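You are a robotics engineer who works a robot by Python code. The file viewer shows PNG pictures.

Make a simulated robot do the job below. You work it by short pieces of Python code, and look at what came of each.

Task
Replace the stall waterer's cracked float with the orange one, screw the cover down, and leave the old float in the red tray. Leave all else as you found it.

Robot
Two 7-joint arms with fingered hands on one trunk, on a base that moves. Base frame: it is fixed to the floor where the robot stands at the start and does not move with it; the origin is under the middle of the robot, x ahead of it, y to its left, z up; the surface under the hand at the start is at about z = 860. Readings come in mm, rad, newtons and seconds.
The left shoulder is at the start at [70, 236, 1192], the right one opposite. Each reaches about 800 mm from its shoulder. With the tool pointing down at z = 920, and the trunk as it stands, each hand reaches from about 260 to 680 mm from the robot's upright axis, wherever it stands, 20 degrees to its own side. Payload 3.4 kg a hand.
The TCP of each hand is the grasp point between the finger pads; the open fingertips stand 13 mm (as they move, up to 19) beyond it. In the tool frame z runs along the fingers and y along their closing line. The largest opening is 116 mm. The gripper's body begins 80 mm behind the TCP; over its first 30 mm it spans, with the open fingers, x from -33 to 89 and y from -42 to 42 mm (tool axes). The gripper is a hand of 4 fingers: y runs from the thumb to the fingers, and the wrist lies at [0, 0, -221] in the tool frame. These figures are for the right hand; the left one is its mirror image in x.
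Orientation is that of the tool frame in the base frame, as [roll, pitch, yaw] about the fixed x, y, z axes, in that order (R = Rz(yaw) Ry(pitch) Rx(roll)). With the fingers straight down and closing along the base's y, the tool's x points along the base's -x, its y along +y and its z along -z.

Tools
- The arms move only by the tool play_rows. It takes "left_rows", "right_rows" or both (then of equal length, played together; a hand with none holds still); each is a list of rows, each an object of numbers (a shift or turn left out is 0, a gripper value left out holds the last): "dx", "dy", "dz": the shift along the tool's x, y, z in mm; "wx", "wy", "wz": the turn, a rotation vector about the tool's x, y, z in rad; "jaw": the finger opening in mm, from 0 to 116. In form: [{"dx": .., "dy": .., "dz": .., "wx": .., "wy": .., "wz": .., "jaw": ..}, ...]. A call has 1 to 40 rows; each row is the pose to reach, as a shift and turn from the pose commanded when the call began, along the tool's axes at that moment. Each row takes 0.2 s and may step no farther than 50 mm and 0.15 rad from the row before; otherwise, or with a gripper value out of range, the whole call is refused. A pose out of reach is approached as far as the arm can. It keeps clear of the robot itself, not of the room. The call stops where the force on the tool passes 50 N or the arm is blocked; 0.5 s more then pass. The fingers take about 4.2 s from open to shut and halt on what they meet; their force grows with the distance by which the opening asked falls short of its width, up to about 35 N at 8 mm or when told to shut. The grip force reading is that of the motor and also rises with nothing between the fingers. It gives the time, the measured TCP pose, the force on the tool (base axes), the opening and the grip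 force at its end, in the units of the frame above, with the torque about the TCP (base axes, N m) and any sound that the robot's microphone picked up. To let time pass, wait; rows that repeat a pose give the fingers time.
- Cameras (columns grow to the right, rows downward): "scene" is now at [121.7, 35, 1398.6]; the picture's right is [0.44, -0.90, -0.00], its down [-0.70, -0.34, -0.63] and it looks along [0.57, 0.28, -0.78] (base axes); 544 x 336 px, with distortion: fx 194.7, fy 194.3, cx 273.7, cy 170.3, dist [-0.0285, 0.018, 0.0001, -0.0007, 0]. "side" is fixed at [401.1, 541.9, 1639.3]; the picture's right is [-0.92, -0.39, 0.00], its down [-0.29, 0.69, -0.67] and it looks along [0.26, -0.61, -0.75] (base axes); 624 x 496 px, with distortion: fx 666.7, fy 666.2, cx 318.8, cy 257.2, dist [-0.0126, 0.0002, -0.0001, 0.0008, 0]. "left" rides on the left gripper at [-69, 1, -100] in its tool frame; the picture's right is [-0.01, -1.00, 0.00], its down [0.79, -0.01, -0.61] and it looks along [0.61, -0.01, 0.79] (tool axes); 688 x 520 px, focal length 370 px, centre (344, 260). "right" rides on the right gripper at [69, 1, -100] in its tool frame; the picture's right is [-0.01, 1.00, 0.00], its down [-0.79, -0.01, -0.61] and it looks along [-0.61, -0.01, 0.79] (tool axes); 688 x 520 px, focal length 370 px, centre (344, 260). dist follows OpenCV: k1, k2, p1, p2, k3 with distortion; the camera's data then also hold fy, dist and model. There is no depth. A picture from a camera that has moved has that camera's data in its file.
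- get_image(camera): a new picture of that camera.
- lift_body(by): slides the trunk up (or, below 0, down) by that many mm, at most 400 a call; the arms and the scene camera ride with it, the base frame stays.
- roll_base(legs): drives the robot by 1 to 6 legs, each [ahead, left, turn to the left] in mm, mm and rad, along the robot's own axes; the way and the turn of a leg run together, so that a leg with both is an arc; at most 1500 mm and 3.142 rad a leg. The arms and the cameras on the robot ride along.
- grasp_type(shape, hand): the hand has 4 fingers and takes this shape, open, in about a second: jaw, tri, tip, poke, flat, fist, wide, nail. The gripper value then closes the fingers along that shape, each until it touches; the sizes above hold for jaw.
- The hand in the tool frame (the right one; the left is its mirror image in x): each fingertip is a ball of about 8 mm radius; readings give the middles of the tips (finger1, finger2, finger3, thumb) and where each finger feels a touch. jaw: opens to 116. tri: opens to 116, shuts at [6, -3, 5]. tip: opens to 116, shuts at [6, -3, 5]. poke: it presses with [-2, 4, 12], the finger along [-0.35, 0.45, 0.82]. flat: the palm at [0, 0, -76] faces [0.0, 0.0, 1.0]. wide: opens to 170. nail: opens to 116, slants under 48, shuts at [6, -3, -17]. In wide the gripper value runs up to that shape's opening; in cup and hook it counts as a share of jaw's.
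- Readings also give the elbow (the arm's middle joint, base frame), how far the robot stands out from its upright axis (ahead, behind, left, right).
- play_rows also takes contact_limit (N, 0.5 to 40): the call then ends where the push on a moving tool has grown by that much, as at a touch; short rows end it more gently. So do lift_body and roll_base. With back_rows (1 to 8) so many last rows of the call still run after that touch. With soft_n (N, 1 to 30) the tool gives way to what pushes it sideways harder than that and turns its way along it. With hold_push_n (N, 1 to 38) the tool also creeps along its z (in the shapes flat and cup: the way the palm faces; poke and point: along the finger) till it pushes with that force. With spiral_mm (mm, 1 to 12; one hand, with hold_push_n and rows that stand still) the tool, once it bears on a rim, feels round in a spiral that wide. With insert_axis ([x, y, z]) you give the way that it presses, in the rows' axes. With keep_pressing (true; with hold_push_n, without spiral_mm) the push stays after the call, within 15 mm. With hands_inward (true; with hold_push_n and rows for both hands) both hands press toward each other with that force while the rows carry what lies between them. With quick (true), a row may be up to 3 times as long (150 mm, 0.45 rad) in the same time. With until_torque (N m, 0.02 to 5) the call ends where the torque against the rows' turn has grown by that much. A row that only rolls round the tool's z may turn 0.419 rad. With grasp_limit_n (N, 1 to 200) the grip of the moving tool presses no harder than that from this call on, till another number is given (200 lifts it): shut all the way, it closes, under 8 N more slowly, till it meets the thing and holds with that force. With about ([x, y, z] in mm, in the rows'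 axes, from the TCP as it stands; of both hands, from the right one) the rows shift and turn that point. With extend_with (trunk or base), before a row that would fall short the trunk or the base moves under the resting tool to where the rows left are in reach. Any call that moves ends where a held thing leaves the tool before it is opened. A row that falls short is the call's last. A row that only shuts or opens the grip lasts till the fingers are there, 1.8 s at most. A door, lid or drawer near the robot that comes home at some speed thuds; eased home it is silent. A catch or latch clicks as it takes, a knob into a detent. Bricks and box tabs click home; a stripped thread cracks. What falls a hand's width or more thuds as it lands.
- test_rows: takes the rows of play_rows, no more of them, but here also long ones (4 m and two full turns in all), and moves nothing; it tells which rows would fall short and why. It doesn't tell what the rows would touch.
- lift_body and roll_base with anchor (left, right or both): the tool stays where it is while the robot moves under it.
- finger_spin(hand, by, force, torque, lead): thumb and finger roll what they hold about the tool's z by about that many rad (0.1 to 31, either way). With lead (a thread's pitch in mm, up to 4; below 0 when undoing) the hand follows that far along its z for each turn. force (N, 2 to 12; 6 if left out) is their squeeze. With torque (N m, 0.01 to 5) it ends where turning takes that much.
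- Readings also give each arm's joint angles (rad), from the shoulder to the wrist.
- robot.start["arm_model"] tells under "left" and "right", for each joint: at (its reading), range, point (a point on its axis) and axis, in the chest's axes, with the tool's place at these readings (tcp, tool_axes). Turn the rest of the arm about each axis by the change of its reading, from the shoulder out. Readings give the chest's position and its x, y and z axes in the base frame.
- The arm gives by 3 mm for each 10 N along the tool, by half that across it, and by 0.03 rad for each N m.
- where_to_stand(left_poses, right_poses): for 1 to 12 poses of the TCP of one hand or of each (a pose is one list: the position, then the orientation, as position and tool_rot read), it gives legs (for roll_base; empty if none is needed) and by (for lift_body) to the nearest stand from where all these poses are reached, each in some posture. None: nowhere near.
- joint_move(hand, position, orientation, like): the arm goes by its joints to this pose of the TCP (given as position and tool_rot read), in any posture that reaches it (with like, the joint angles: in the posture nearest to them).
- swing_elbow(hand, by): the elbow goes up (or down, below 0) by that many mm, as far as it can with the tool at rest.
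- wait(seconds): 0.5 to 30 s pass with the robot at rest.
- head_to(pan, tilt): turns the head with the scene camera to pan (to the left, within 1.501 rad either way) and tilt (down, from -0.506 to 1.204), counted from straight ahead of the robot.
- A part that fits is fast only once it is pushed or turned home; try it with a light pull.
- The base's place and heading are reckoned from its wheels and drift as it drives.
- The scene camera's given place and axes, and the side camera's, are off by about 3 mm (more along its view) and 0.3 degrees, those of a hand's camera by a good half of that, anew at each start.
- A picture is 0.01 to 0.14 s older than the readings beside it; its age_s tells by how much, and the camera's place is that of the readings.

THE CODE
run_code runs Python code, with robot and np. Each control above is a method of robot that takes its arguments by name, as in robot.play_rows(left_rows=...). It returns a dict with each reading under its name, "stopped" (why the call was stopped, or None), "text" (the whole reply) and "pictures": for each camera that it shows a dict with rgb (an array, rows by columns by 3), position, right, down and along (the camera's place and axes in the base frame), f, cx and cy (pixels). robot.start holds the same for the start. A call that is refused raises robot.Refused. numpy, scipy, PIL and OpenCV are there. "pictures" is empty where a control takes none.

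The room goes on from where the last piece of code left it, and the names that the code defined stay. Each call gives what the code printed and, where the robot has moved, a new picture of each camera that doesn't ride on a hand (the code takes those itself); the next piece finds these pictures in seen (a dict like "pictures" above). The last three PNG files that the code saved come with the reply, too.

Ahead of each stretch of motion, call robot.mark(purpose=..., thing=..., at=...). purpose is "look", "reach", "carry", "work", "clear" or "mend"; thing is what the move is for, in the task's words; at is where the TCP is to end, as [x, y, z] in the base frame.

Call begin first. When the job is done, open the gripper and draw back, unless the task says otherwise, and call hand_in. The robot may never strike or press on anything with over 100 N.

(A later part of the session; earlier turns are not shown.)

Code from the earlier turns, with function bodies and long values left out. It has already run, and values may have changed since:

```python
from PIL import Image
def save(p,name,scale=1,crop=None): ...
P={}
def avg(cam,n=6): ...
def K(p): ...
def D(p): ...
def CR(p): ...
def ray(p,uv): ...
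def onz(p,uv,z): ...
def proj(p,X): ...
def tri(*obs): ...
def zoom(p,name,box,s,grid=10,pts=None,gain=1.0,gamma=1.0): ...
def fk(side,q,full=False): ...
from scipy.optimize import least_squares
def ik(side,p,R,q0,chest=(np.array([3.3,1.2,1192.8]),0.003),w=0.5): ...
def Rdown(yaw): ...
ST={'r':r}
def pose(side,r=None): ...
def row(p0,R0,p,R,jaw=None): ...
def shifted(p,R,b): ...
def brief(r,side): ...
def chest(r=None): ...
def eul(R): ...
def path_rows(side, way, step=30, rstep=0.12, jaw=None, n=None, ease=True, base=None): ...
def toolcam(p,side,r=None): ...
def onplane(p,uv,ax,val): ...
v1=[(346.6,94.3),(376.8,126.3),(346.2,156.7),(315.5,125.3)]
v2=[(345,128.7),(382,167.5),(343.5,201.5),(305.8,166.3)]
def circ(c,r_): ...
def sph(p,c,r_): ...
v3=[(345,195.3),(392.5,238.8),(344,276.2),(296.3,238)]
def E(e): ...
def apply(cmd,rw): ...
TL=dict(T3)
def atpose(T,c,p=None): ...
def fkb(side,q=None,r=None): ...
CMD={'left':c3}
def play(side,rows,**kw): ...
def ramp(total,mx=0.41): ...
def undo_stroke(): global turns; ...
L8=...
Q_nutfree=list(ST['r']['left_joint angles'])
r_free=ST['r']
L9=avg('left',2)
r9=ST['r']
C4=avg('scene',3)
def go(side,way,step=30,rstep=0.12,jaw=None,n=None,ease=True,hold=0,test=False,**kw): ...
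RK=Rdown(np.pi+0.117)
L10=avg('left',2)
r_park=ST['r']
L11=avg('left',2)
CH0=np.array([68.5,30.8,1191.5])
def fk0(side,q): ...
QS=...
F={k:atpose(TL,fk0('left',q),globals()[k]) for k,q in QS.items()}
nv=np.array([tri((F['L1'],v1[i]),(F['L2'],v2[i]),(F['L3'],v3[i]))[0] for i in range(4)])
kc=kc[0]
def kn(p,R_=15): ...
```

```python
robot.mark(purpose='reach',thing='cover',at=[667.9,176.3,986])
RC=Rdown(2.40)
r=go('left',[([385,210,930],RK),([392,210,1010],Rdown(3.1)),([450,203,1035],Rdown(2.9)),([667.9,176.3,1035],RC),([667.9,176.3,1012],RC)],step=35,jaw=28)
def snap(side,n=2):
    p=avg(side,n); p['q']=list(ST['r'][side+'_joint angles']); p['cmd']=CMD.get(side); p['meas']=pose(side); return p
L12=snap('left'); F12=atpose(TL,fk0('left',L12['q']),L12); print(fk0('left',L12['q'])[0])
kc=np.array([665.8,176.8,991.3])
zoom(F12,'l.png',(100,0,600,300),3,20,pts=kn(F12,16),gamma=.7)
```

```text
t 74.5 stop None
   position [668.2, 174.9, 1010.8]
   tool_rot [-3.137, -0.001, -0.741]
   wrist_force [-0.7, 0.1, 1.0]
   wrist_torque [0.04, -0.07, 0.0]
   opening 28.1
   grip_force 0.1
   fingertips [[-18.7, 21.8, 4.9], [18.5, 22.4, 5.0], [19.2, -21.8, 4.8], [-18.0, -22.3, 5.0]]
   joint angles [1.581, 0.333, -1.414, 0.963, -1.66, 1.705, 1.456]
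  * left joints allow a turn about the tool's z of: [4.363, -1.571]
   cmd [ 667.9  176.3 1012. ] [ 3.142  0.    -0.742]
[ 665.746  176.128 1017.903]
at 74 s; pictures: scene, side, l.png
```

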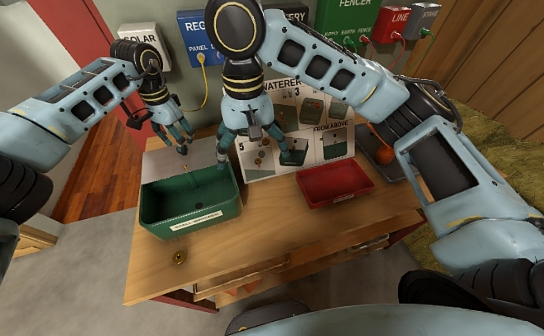

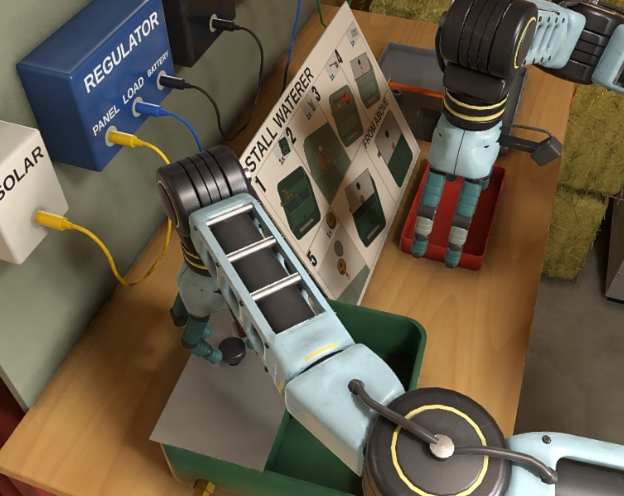

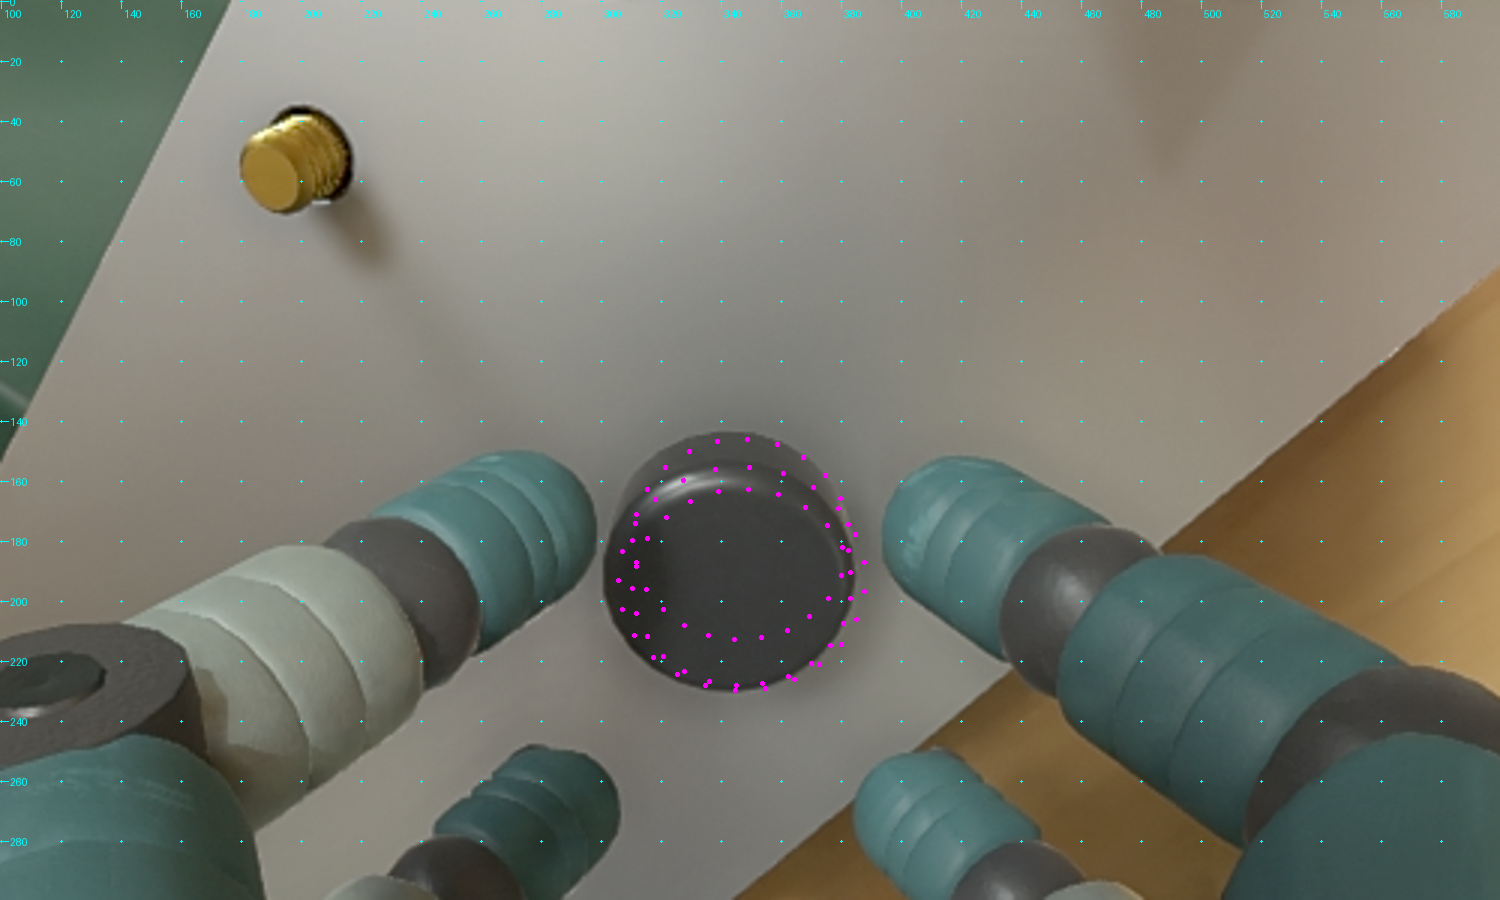

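```python
print([x['chest position'] for x in (r_free,r9,r_park,ST['r'])],[x['trunk travel left (down, up)'] for x in (r_free,r9,r_park,ST['r'])])
def fitcirc(T,R_,box,x0=(0,0,10)):
    tt=np.linspace(0,2*np.pi,361)
    def f(c):
        u=proj(T,np.array(c)+np.c_[R_*np.cos(tt),R_*np.sin(tt),0*tt]); b=[u[:,0].min(),u[:,1].min(),u[:,0].max(),u[:,1].max()]
        return [b[i]-box[i] for i in range(4) if box[i] is not None]
    s=least_squares(f,x0); return s.x,s.fun
print('knob',fitcirc(TL,16,(300.3,153.5,384.6,230)))
print('nut L3',fitcirc(TL,16,(295.8,195.2,392.6,276.4)))
print('nut free',fitcirc(TL,15.5,(296.8,193.2,392.2,272.3)))
print('hole',fitcirc(TL,4.5,(None,34.5,217.2,67.5),(-40,50,50)),onplane(TL,(202.5,51),2,52),onplane(TL,(189.5,58.5),2,40))
```

```text
[[68.1, 29.8, 1194.4], [68.3, 29.9, 1194.4], [68.3, 29.9, 1188.8], [69.3, 30.1, 1190.7]] [[-699.0, 241.0], [-699.0, 241.0], [-695.0, 245.0], [-695.0, 245.0]]
knob (array([-2.271,  1.375, 25.582]), array([-0.059,  0.061,  0.059, -0.07 ]))
nut L3 (array([0.918, 0.633, 0.117]), array([-0.161,  0.18 ,  0.161, -0.211]))
nut free (array([-0.587,  0.547, -0.28 ]), array([ 0.186, -0.206, -0.186,  0.24 ]))
hole (array([-49.209,  45.105,  29.055]), array([-0.,  0.,  0.])) [-46.065  52.795  52.   ] [-45.483  53.665  40.   ]
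at 74 s; pictures: none, as the robot has not moved
```

```python
r=play('left',[dict(dx=-1.8*f,dy=1.0*f,dz=d) for f,d in ((.5,5),(1,13),(1,21),(1,25.5),(1,27.3))])
L13=snap('left'); zoom(L13,'a.png',(285,160,405,290),8,10,gamma=.6); save(L13,'l.png',1.5)
```

```text
t 76.0 stop None
   position [666.6, 175.2, 984.8]
   tool_rot [-3.137, -0.001, -0.741]
   wrist_force [0.0, 0.2, -0.5]
   wrist_torque [-0.01, 0.03, 0.02]
   opening 28.1
   grip_force 0.0
   fingertips [[-18.7, 21.8, 4.9], [18.5, 22.4, 5.0], [19.2, -21.8, 4.8], [-18.0, -22.3, 5.0]]
   joint angles [1.532, 0.351, -1.428, 0.995, -1.676, 1.656, 1.468]
  * left joints allow a turn about the tool's z of: [4.363, -1.571]
   cmd [665.897 176.778 984.7  ] [ 3.142  0.    -0.742]
at 76 s; pictures: scene, side, a.png, l.png
```

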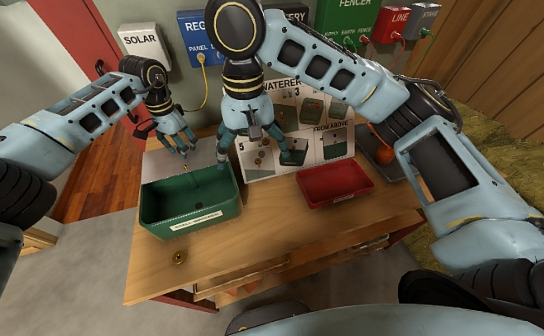

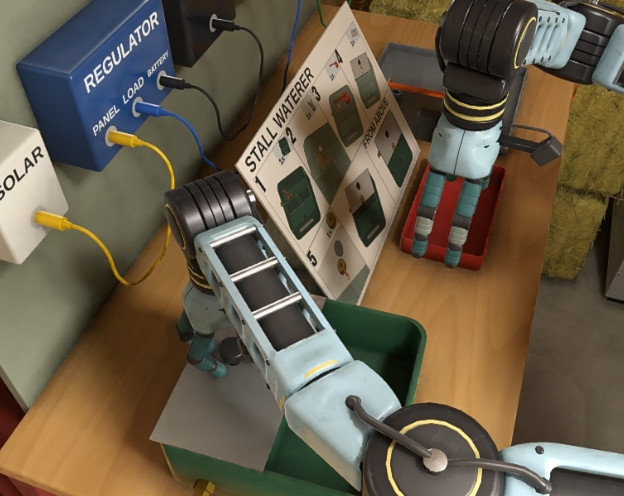

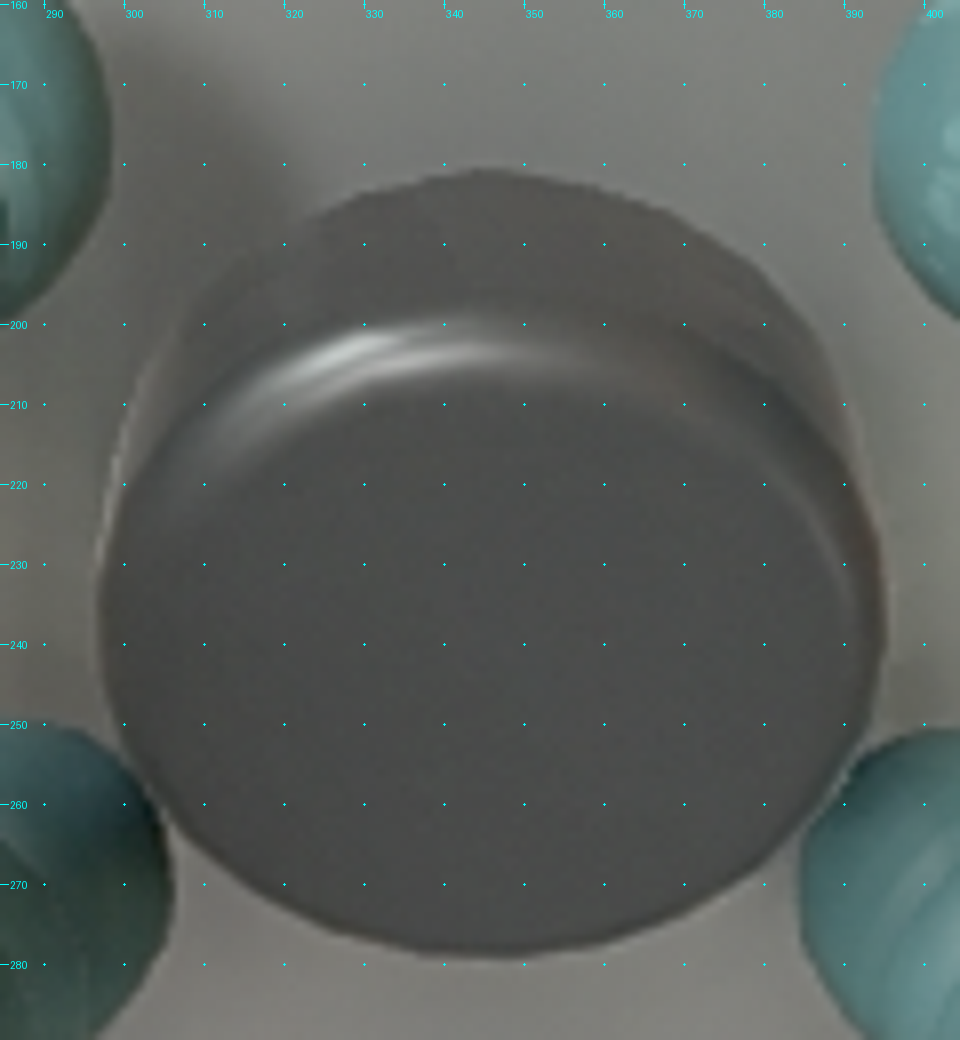

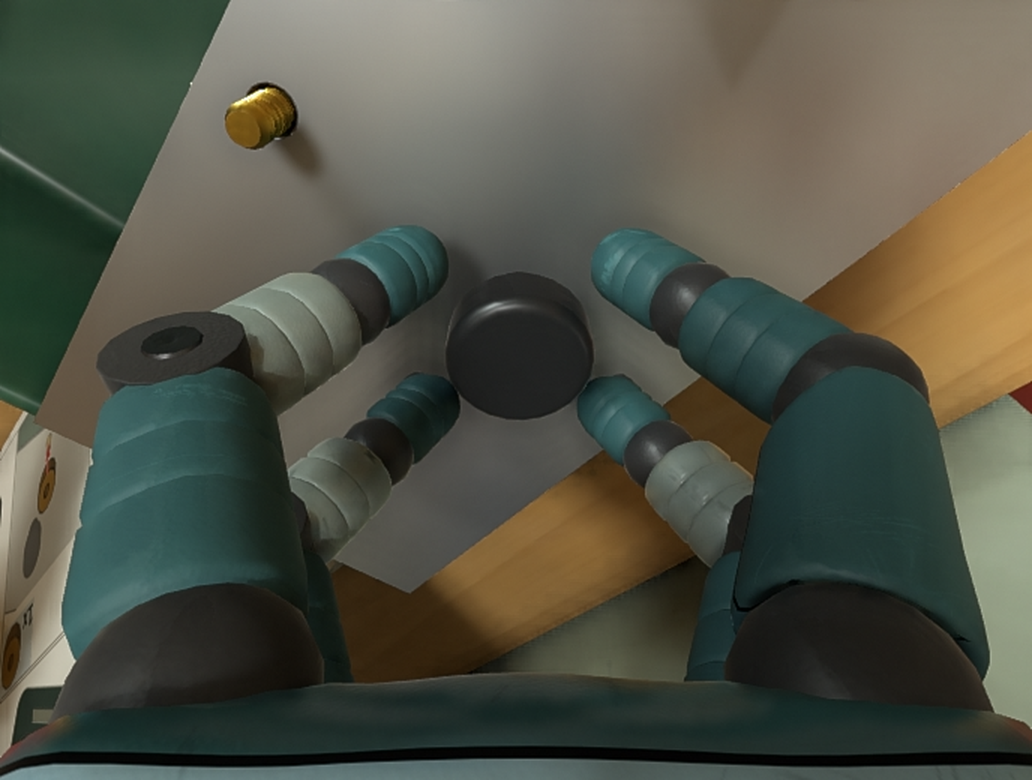

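```python
print('knob',fitcirc(TL,16,(296.6,196.5,395.3,279.5)))
robot.mark(purpose='carry',thing='cover',at=[665.9,176.8,1050])
r=play('left',[dict(jaw=0)],grasp_limit_n=13)
L14=snap('left'); r14=ST['r']
r=play('left',[dict(dz=-d) for d in (1.5,4,7)])
L15=snap('left'); save(L14,'a.png',1.5); save(L15,'l.png',1.5)
```

```text
knob (array([ 0.007,  0.073, -2.555]), array([-0.304,  0.339,  0.304, -0.399]))
t 77.8 stop None
   position [667.1, 174.9, 984.6]
   tool_rot [-3.137, -0.001, -0.741]
   wrist_force [0.0, 0.0, 0.4]
   wrist_torque [0.01, 0.03, -0.05]
   opening 8.2
   grip_force 10.9
   fingertips [[-19.0, 12.3, 3.7], [19.5, 9.1, 2.8], [18.8, -8.3, 3.4], [-19.4, -10.0, 3.5]]
   joint angles [1.534, 0.347, -1.428, 0.991, -1.677, 1.656, 1.466]
  * left_mean force: [-0.08, 0.15, 0.21]
  * left_touch: [[-13.8, 8.5, 5.0], [14.2, 5.8, 3.7], [12.8, -5.8, 3.9], [-14.5, -7.3, 3.7]]
  * left joints allow a turn about the tool's z of: [4.363, -1.571]
   cmd [665.897 176.778 984.7  ] [ 3.142  0.    -0.742]
t 78.8 stop None
   position [665.5, 176.2, 989.4]
   tool_rot [-3.137, -0.003, -0.741]
   wrist_force [-1.1, -0.1, -3.4]
   wrist_torque [-0.01, -0.06, 0.0]
   opening 7.8
   grip_force 13.3
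   fingertips [[-19.2, 10.3, 4.0], [18.6, 7.7, 3.0], [18.6, -6.7, 3.8], [-18.5, -9.6, 3.1]]
   joint angles [1.543, 0.351, -1.424, 0.997, -1.674, 1.665, 1.468]
  * left_touch: [[-13.6, 7.0, 5.1], [14.4, 6.2, 3.4], [14.4, -4.8, 2.9], [-14.6, -7.1, 4.7]]
  * left joints allow a turn about the tool's z of: [4.363, -1.571]
   cmd [665.897 176.778 991.7  ] [ 3.142  0.    -0.742]
at 79 s; pictures: scene, side, a.png, l.png
```

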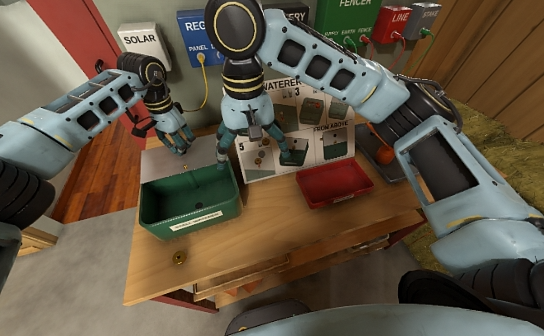

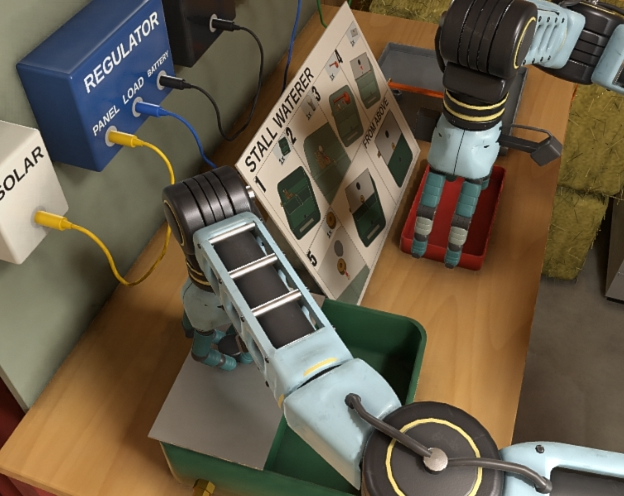

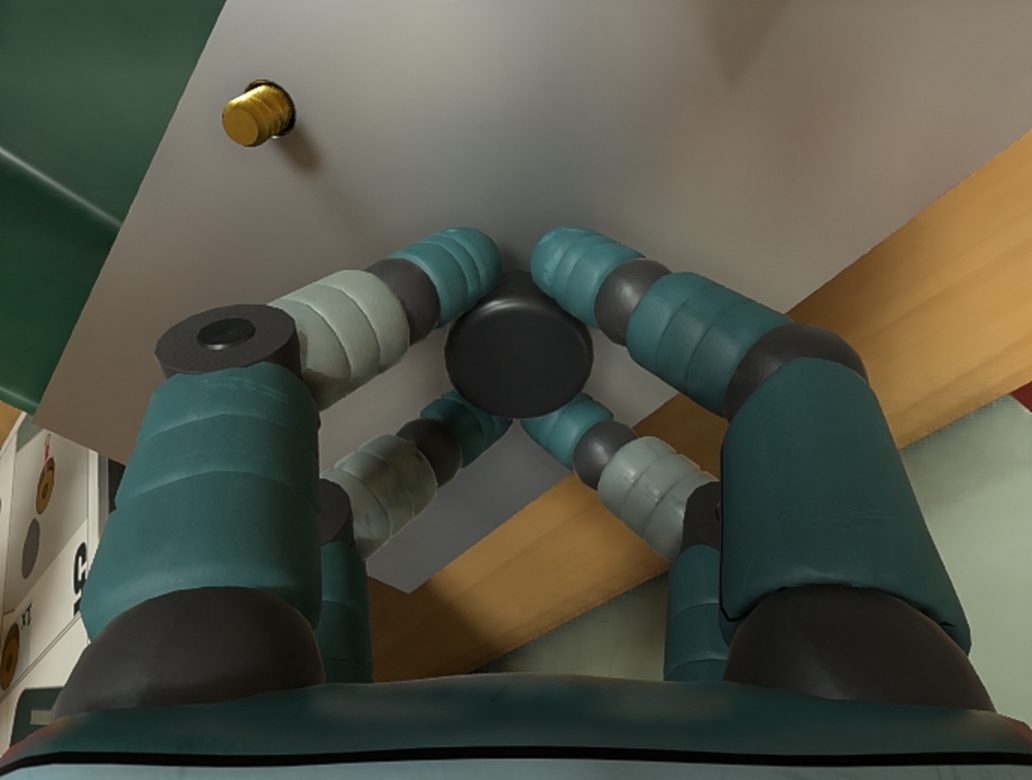

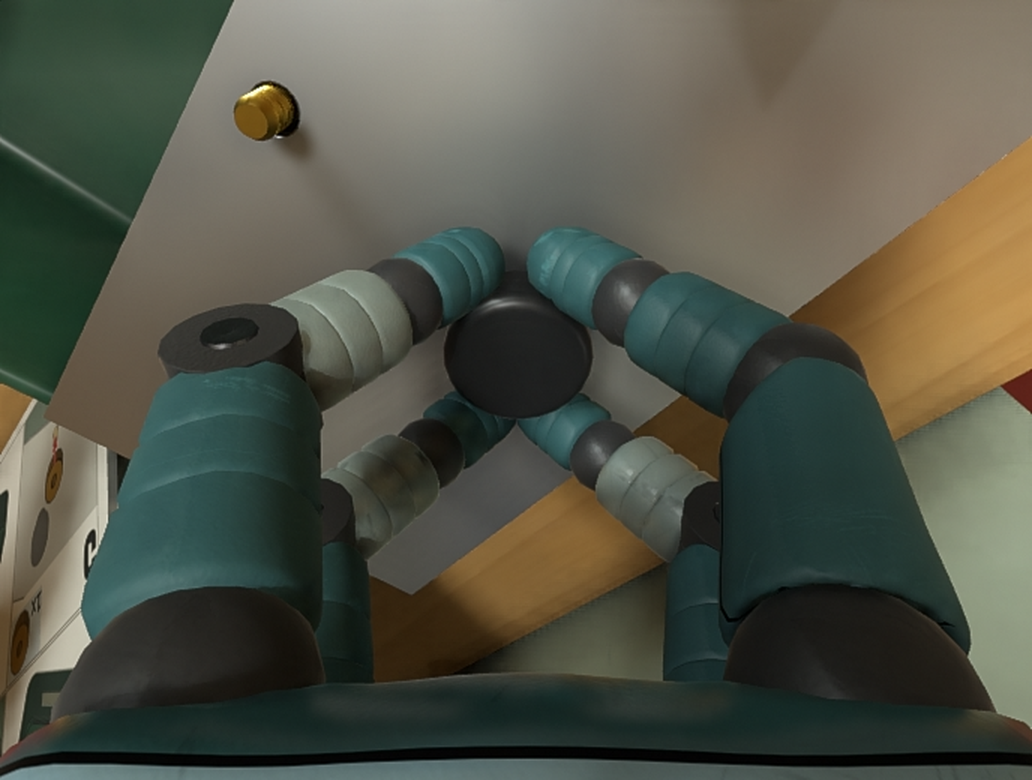

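```python
r=play('left',[dict(dz=-d) for d in (3,7,11,14,16)])
L16=snap('left'); r16=ST['r']; save(L16,'l.png',1.5)
S16=avg('side',3); C16=avg('scene',4)
```

```text
t 80.2 stop None
   position [667.2, 176.6, 1007.7]
   tool_rot [-3.137, -0.003, -0.741]
   wrist_force [-0.7, 0.0, -3.8]
   wrist_torque [0.04, -0.04, 0.01]
   opening 8.1
   grip_force 13.0
   fingertips [[-19.2, 10.3, 4.0], [18.6, 7.7, 3.0], [18.6, -6.7, 3.8], [-18.5, -9.6, 3.1]]
   joint angles [1.573, 0.347, -1.414, 0.991, -1.663, 1.696, 1.466]
  * left_touch: [[-14.3, 8.4, 3.5], [14.3, 6.4, 3.6], [14.5, -4.8, 3.6], [-15.2, -6.8, 4.0]]
  * left joints allow a turn about the tool's z of: [4.363, -1.571]
   cmd [ 665.897  176.778 1007.7  ] [ 3.142  0.    -0.742]
at 80 s; pictures: scene, side, l.png
```

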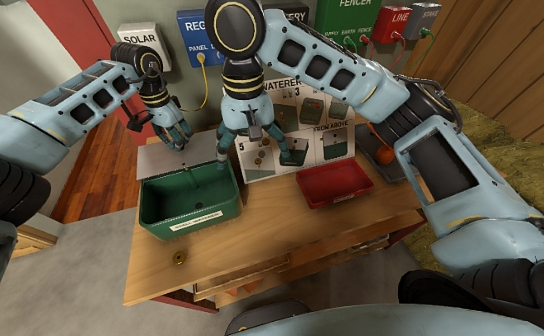

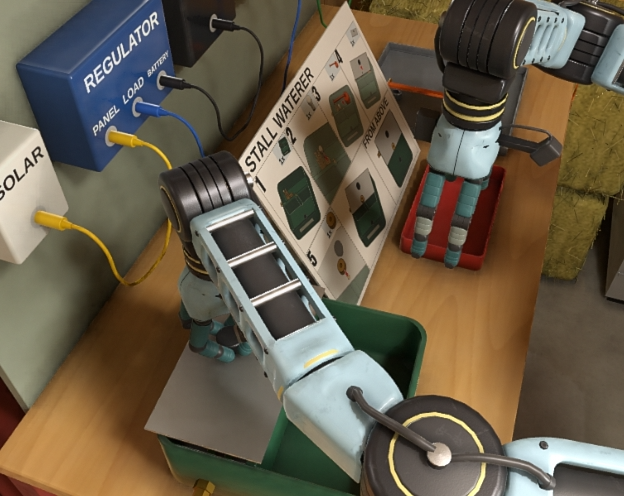

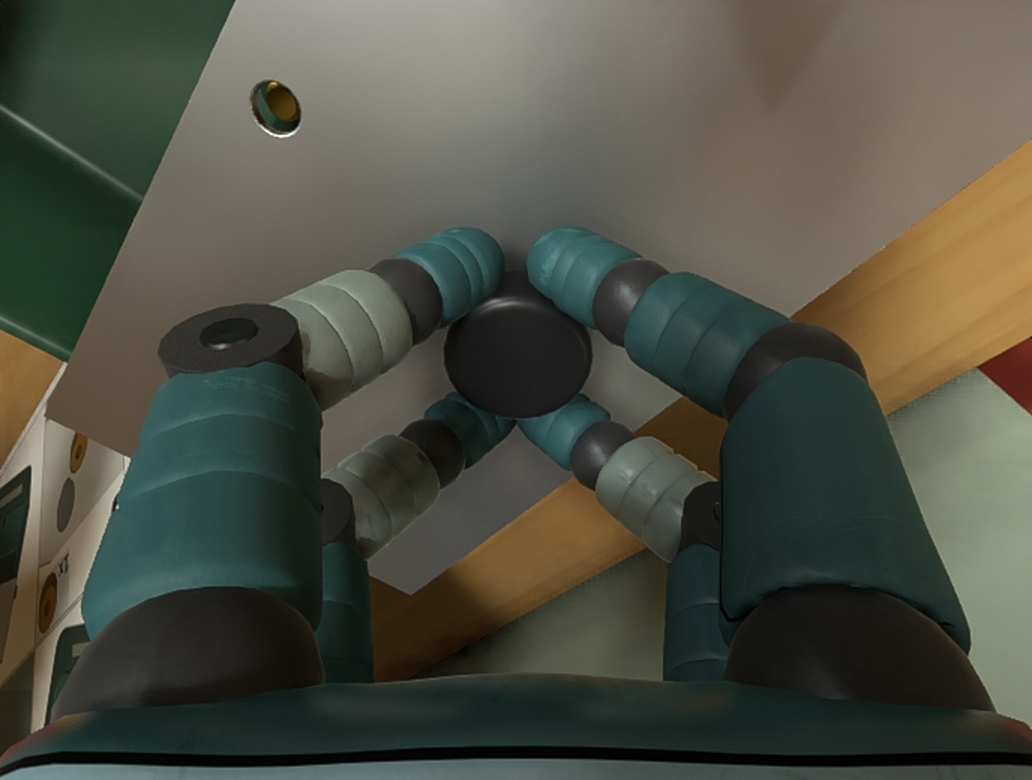

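```python
r=go('left',[([665.9,176.8,1060],None)],step=15)
L17=snap('left'); r17=ST['r']; S17=avg('side',4); C17=avg('scene',6); cmd17=CMD['left']
print(r17['robot x, y, heading'],r17['trunk travel left (down, up)'])
robot.mark(purpose='carry',thing='cover',at=[499,469,1060])
r=robot.roll_base(legs=[[0,0,0.55]]); brief(r,'left'); brief(r,'right'); print(r['robot x, y, heading'],r['chest position'])
CMD={}
L18=snap('left'); save(L18,'l.png',1.2)
S18=avg('side',6); zoom(S18,'a.png',(140,260,440,496),5,20,gamma=.7)
R18=snap('right'); save(R18,'r.png',1.5)
```

```text
t 81.6 stop None
   position [666.2, 174.3, 1059.8]
   tool_rot [-3.137, -0.003, -0.741]
   wrist_force [-0.8, 0.0, -3.6]
   wrist_torque [0.02, -0.05, 0.01]
   opening 8.0
   grip_force 12.9
   fingertips [[-19.2, 10.3, 4.0], [19.8, 7.0, 3.7], [18.6, -6.7, 3.8], [-18.5, -9.6, 3.1]]
   joint angles [1.66, 0.316, -1.388, 0.93, -1.634, 1.785, 1.445]
  * left_touch: [[-13.9, 7.7, 4.7], [14.8, 5.0, 3.2], [14.0, -4.5, 3.5], [-14.4, -7.3, 4.1]]
  * left joints allow a turn about the tool's z of: [4.363, -1.571]
   cmd [ 665.9  176.8 1060. ] [ 3.142  0.    -0.742]
[64.2, 28.1, -0.001] [-695.0, 245.0]
t 83.6 stop None
   position [506.3, 465.7, 1059.7]
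   tool_rot [-3.138, 0.0, -0.197]
   wrist_force [0.1, 0.1, -4.0]
   wrist_torque [0.05, -0.04, -0.02]
   opening 8.0
   grip_force 13.2
   fingertips [[-19.2, 10.3, 4.0], [19.8, 7.0, 3.7], [18.6, -6.7, 3.8], [-18.5, -9.6, 3.1]]
   joint angles [1.66, 0.314, -1.388, 0.929, -1.635, 1.785, 1.445]
  * left_touch: [[-13.9, 8.3, 5.0], [14.3, 5.3, 2.9], [14.4, -5.1, 2.9], [-14.5, -6.5, 3.9]]
t 83.6 stop None
   position [439.3, 200.0, 1110.1]
   tool_rot [-3.141, -0.005, -2.602]
   wrist_force [0.0, 0.1, -0.2]
   wrist_torque [0.0, 0.0, 0.01]
   opening 115.9
   grip_force 0.1
   fingertips [[18.3, 65.2, 4.5], [-18.7, 66.7, 5.5], [-19.2, -66.1, 4.0], [18.4, -66.4, 5.4]]
   joint angles [1.562, 0.367, -1.114, 1.766, 1.655, -2.018, -0.154]
[68.2, 27.5, 0.543] [69.2, 32.3, 1190.0]
at 84 s; pictures: scene, side, l.png, a.png, r.png
```

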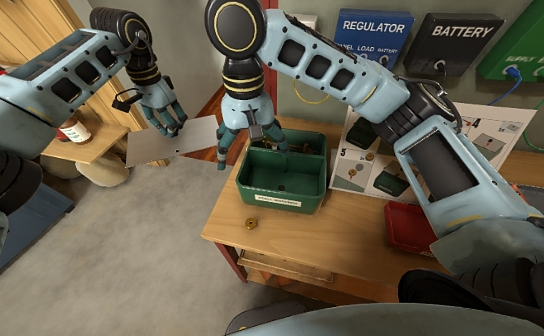

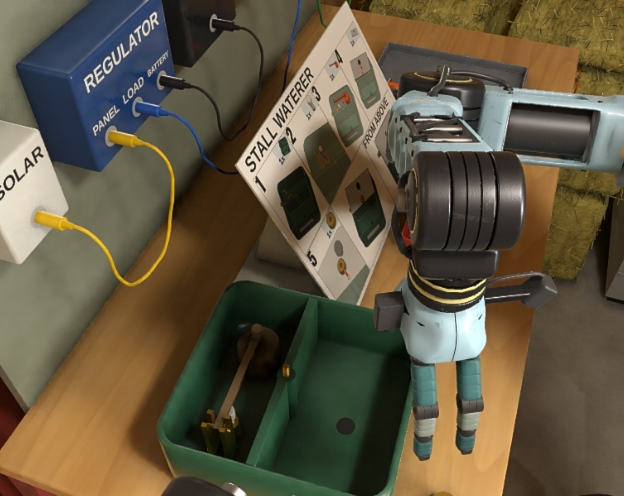

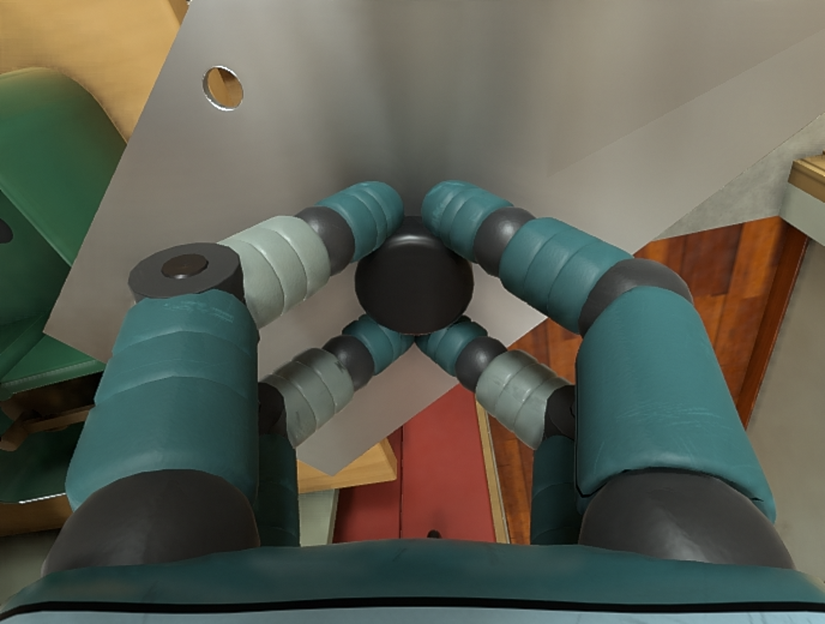

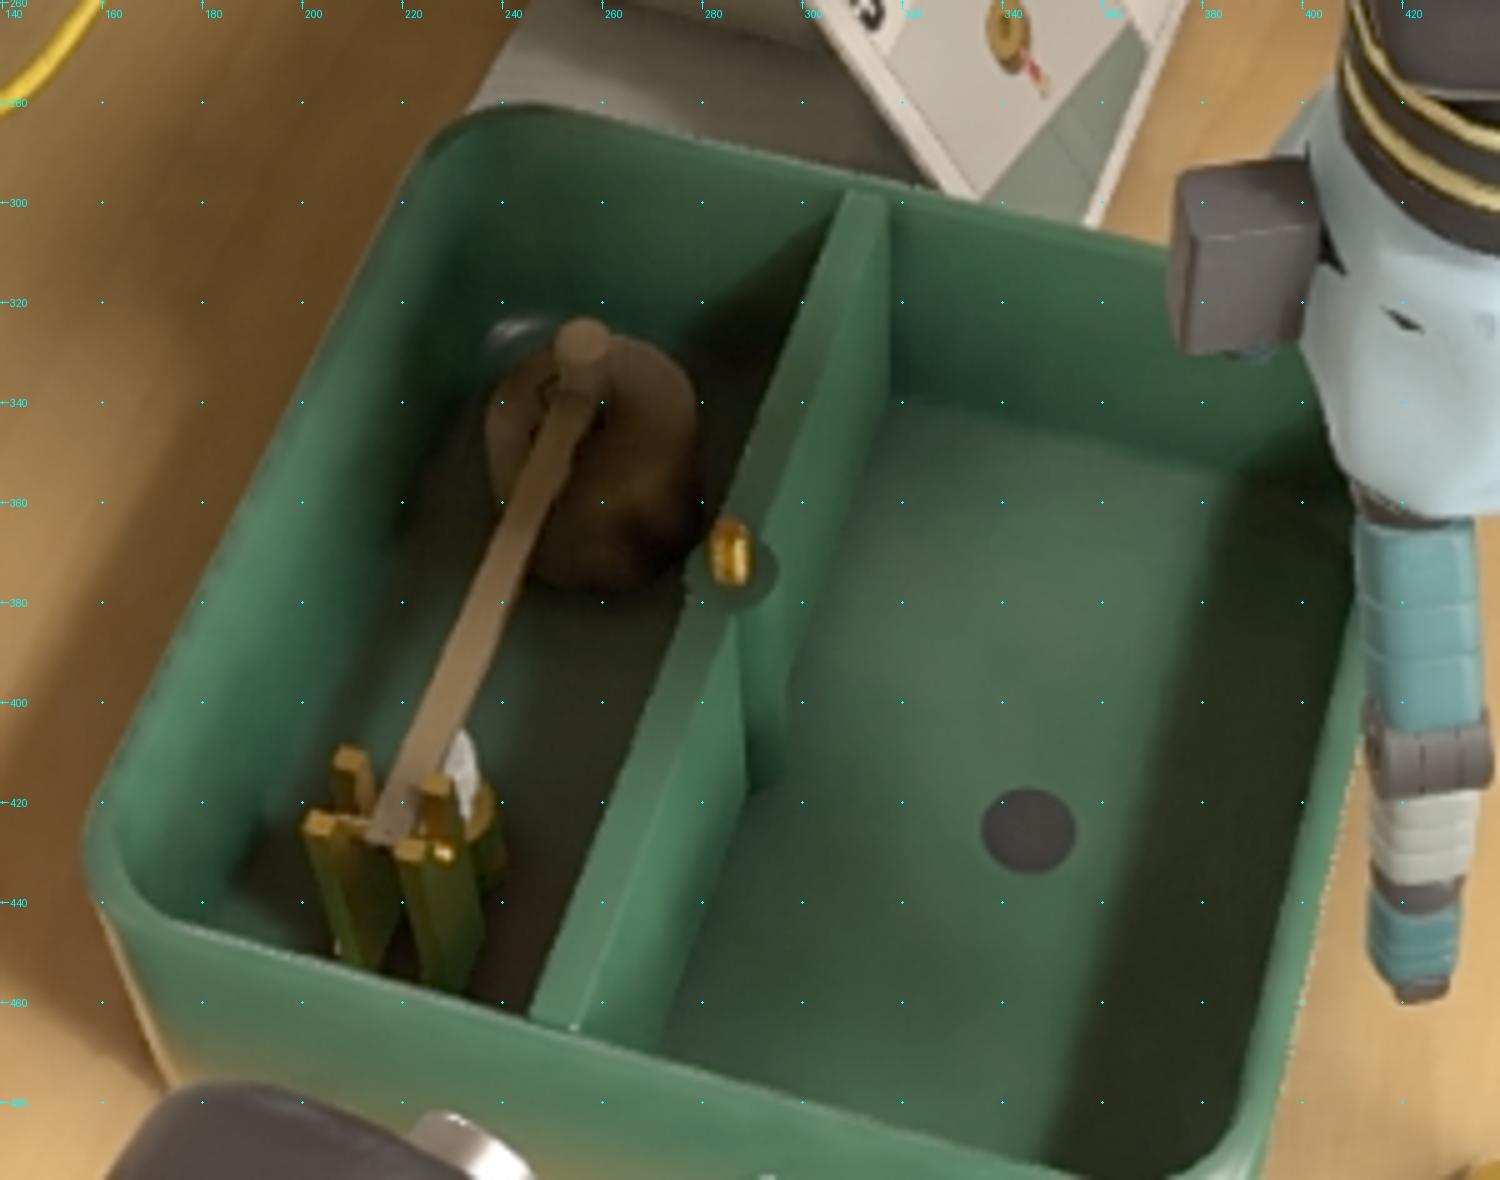

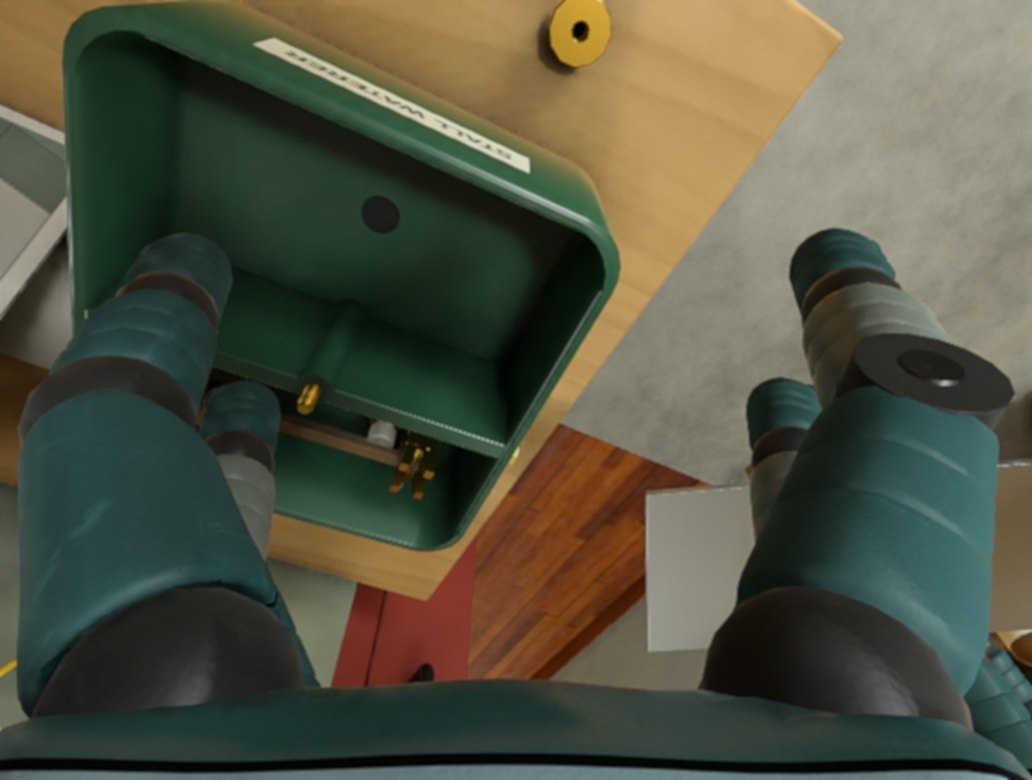

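```python
def strip(ps,box,s,name,gamma=.8):
    ims=[np.array(Image.fromarray((255*(p['rgb']/255.)**gamma).astype(np.uint8)).crop(box).resize(((box[2]-box[0])*s,(box[3]-box[1])*s),Image.BICUBIC)) for p in ps]
    Image.fromarray(np.hstack(ims)).save(name)
strip([L14,L15,L16,L17,L18],(15,255,65,300),6,'b.png')
zoom(S18,'a.png',(185,310,295,465),8,10,gamma=.6)
C18=avg('scene',6); zoom(C18,'c.png',(235,120,335,180),14,10,gamma=.6)
print('stud',tri((S18,(285.3,365.2)),(R18,(306/1.5,409/1.5))))
print('fork',tri((S18,(203,424.5)),(R18,(418/1.5,496/1.5))),tri((S18,(209.5,411)),(R18,(395/1.5,489/1.5))))
print('stem',onz(S18,(256,328),950),'pin',onz(S18,(216,425),935))
```

```text
stud (array([604.521, 165.576, 973.303]), [0.71, 0.71])
fork (array([666.887, 257.925, 945.229]), [1.8, 1.8]) (array([667.684, 240.743, 946.395]), [1.38, 1.38])
stem [668.609 117.59  950.   ] pin [655.14  249.825 935.   ]
at 84 s; pictures: b.png, a.png, c.png
```

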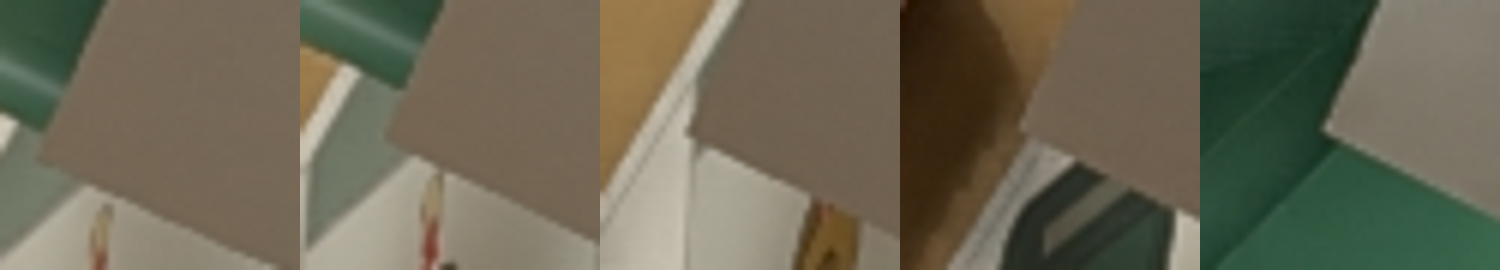

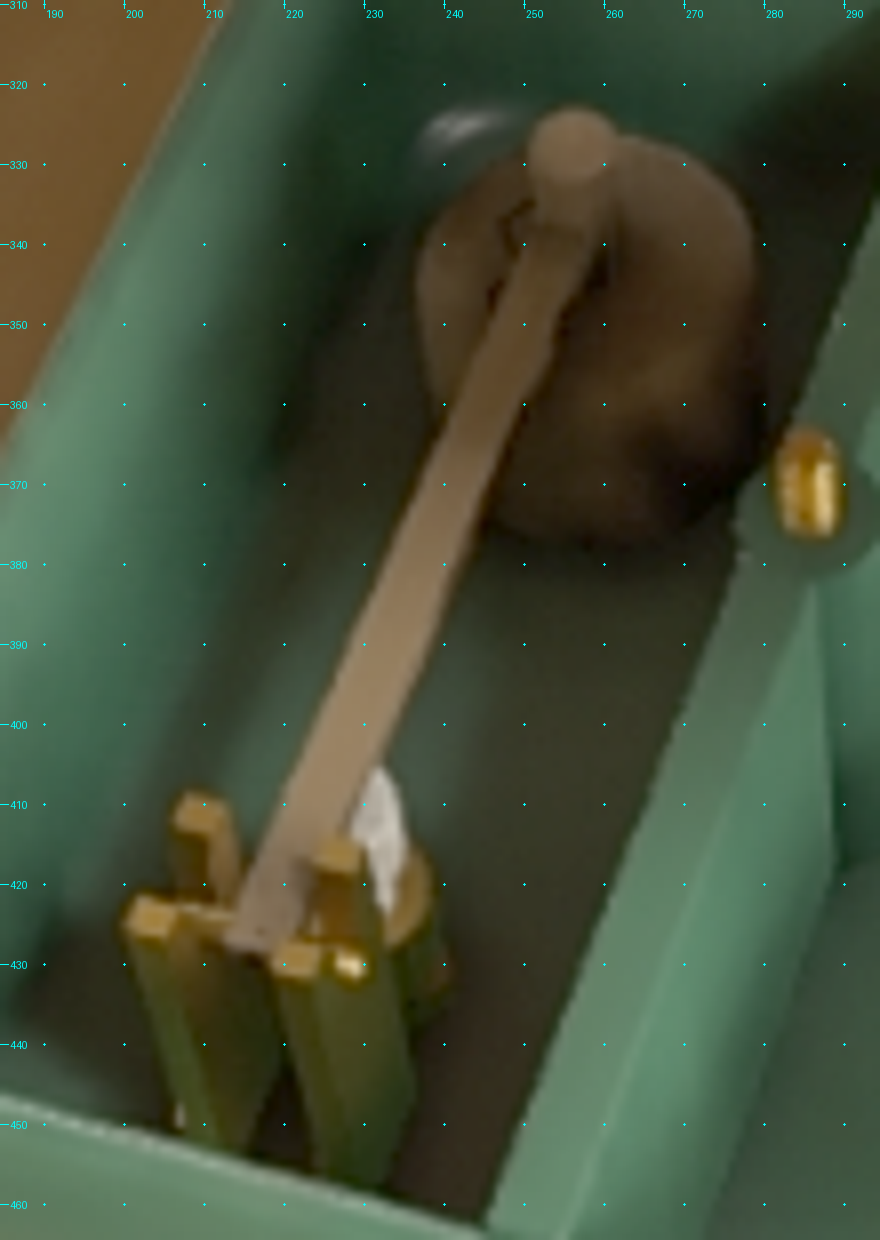

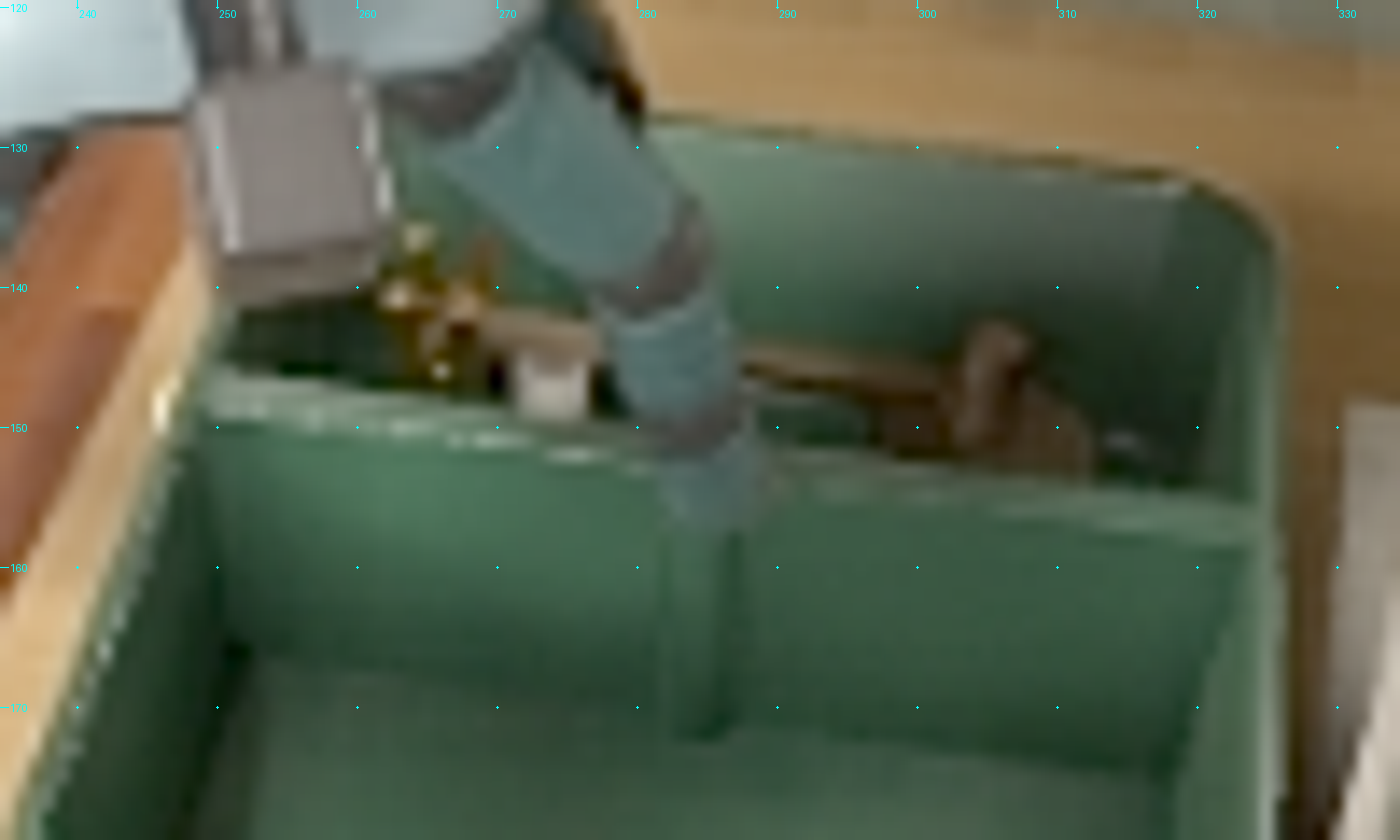

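```python
robot.mark(purpose='reach',thing='cracked float',at=[665,152,934])
RW=Rdown(np.pi/2+0.117)
CMD['right']=pose('right')
r=go('right',[([640,157,1050],Rdown(1.6)),([665,152,1030],RW),([665,152,995],RW)],n=16,jaw=36)
R19=snap('right',3); save(R19,'r.png',2)
print(toolcam(R19,'right')['position'],toolcam(R19,'right')['along'],toolcam(P['right'],'right',robot.start)['position'],toolcam(P['right'],'right',robot.start)['along'],r['trunk travel left (down, up)'])
```

```text
t 88.1 stop None
   position [663.3, 153.5, 996.6]
   tool_rot [-3.14, 0.002, -1.451]
   wrist_force [0.1, -0.3, 0.3]
   wrist_torque [0.0, -0.03, 0.02]
   opening 35.8
   grip_force 0.0
   fingertips [[19.5, 26.5, 5.5], [-19.2, 25.4, 5.0], [-19.4, -25.6, 4.8], [18.9, -25.7, 4.7]]
   joint angles [1.585, 0.585, -1.497, 1.239, 1.552, -1.646, -2.065]
  * right joints allow a turn about the tool's z of: [5.061, -0.873]
   cmd [665. 152. 995.] [ 3.142  0.    -1.454]
[  67.911    0.485 -100.037] [-0.605 -0.008  0.796] [  67.2     -1.1   -100.731] [-0.606 -0.004  0.796] [-696.0, 244.0]
at 88 s; pictures: scene, side, r.png
```

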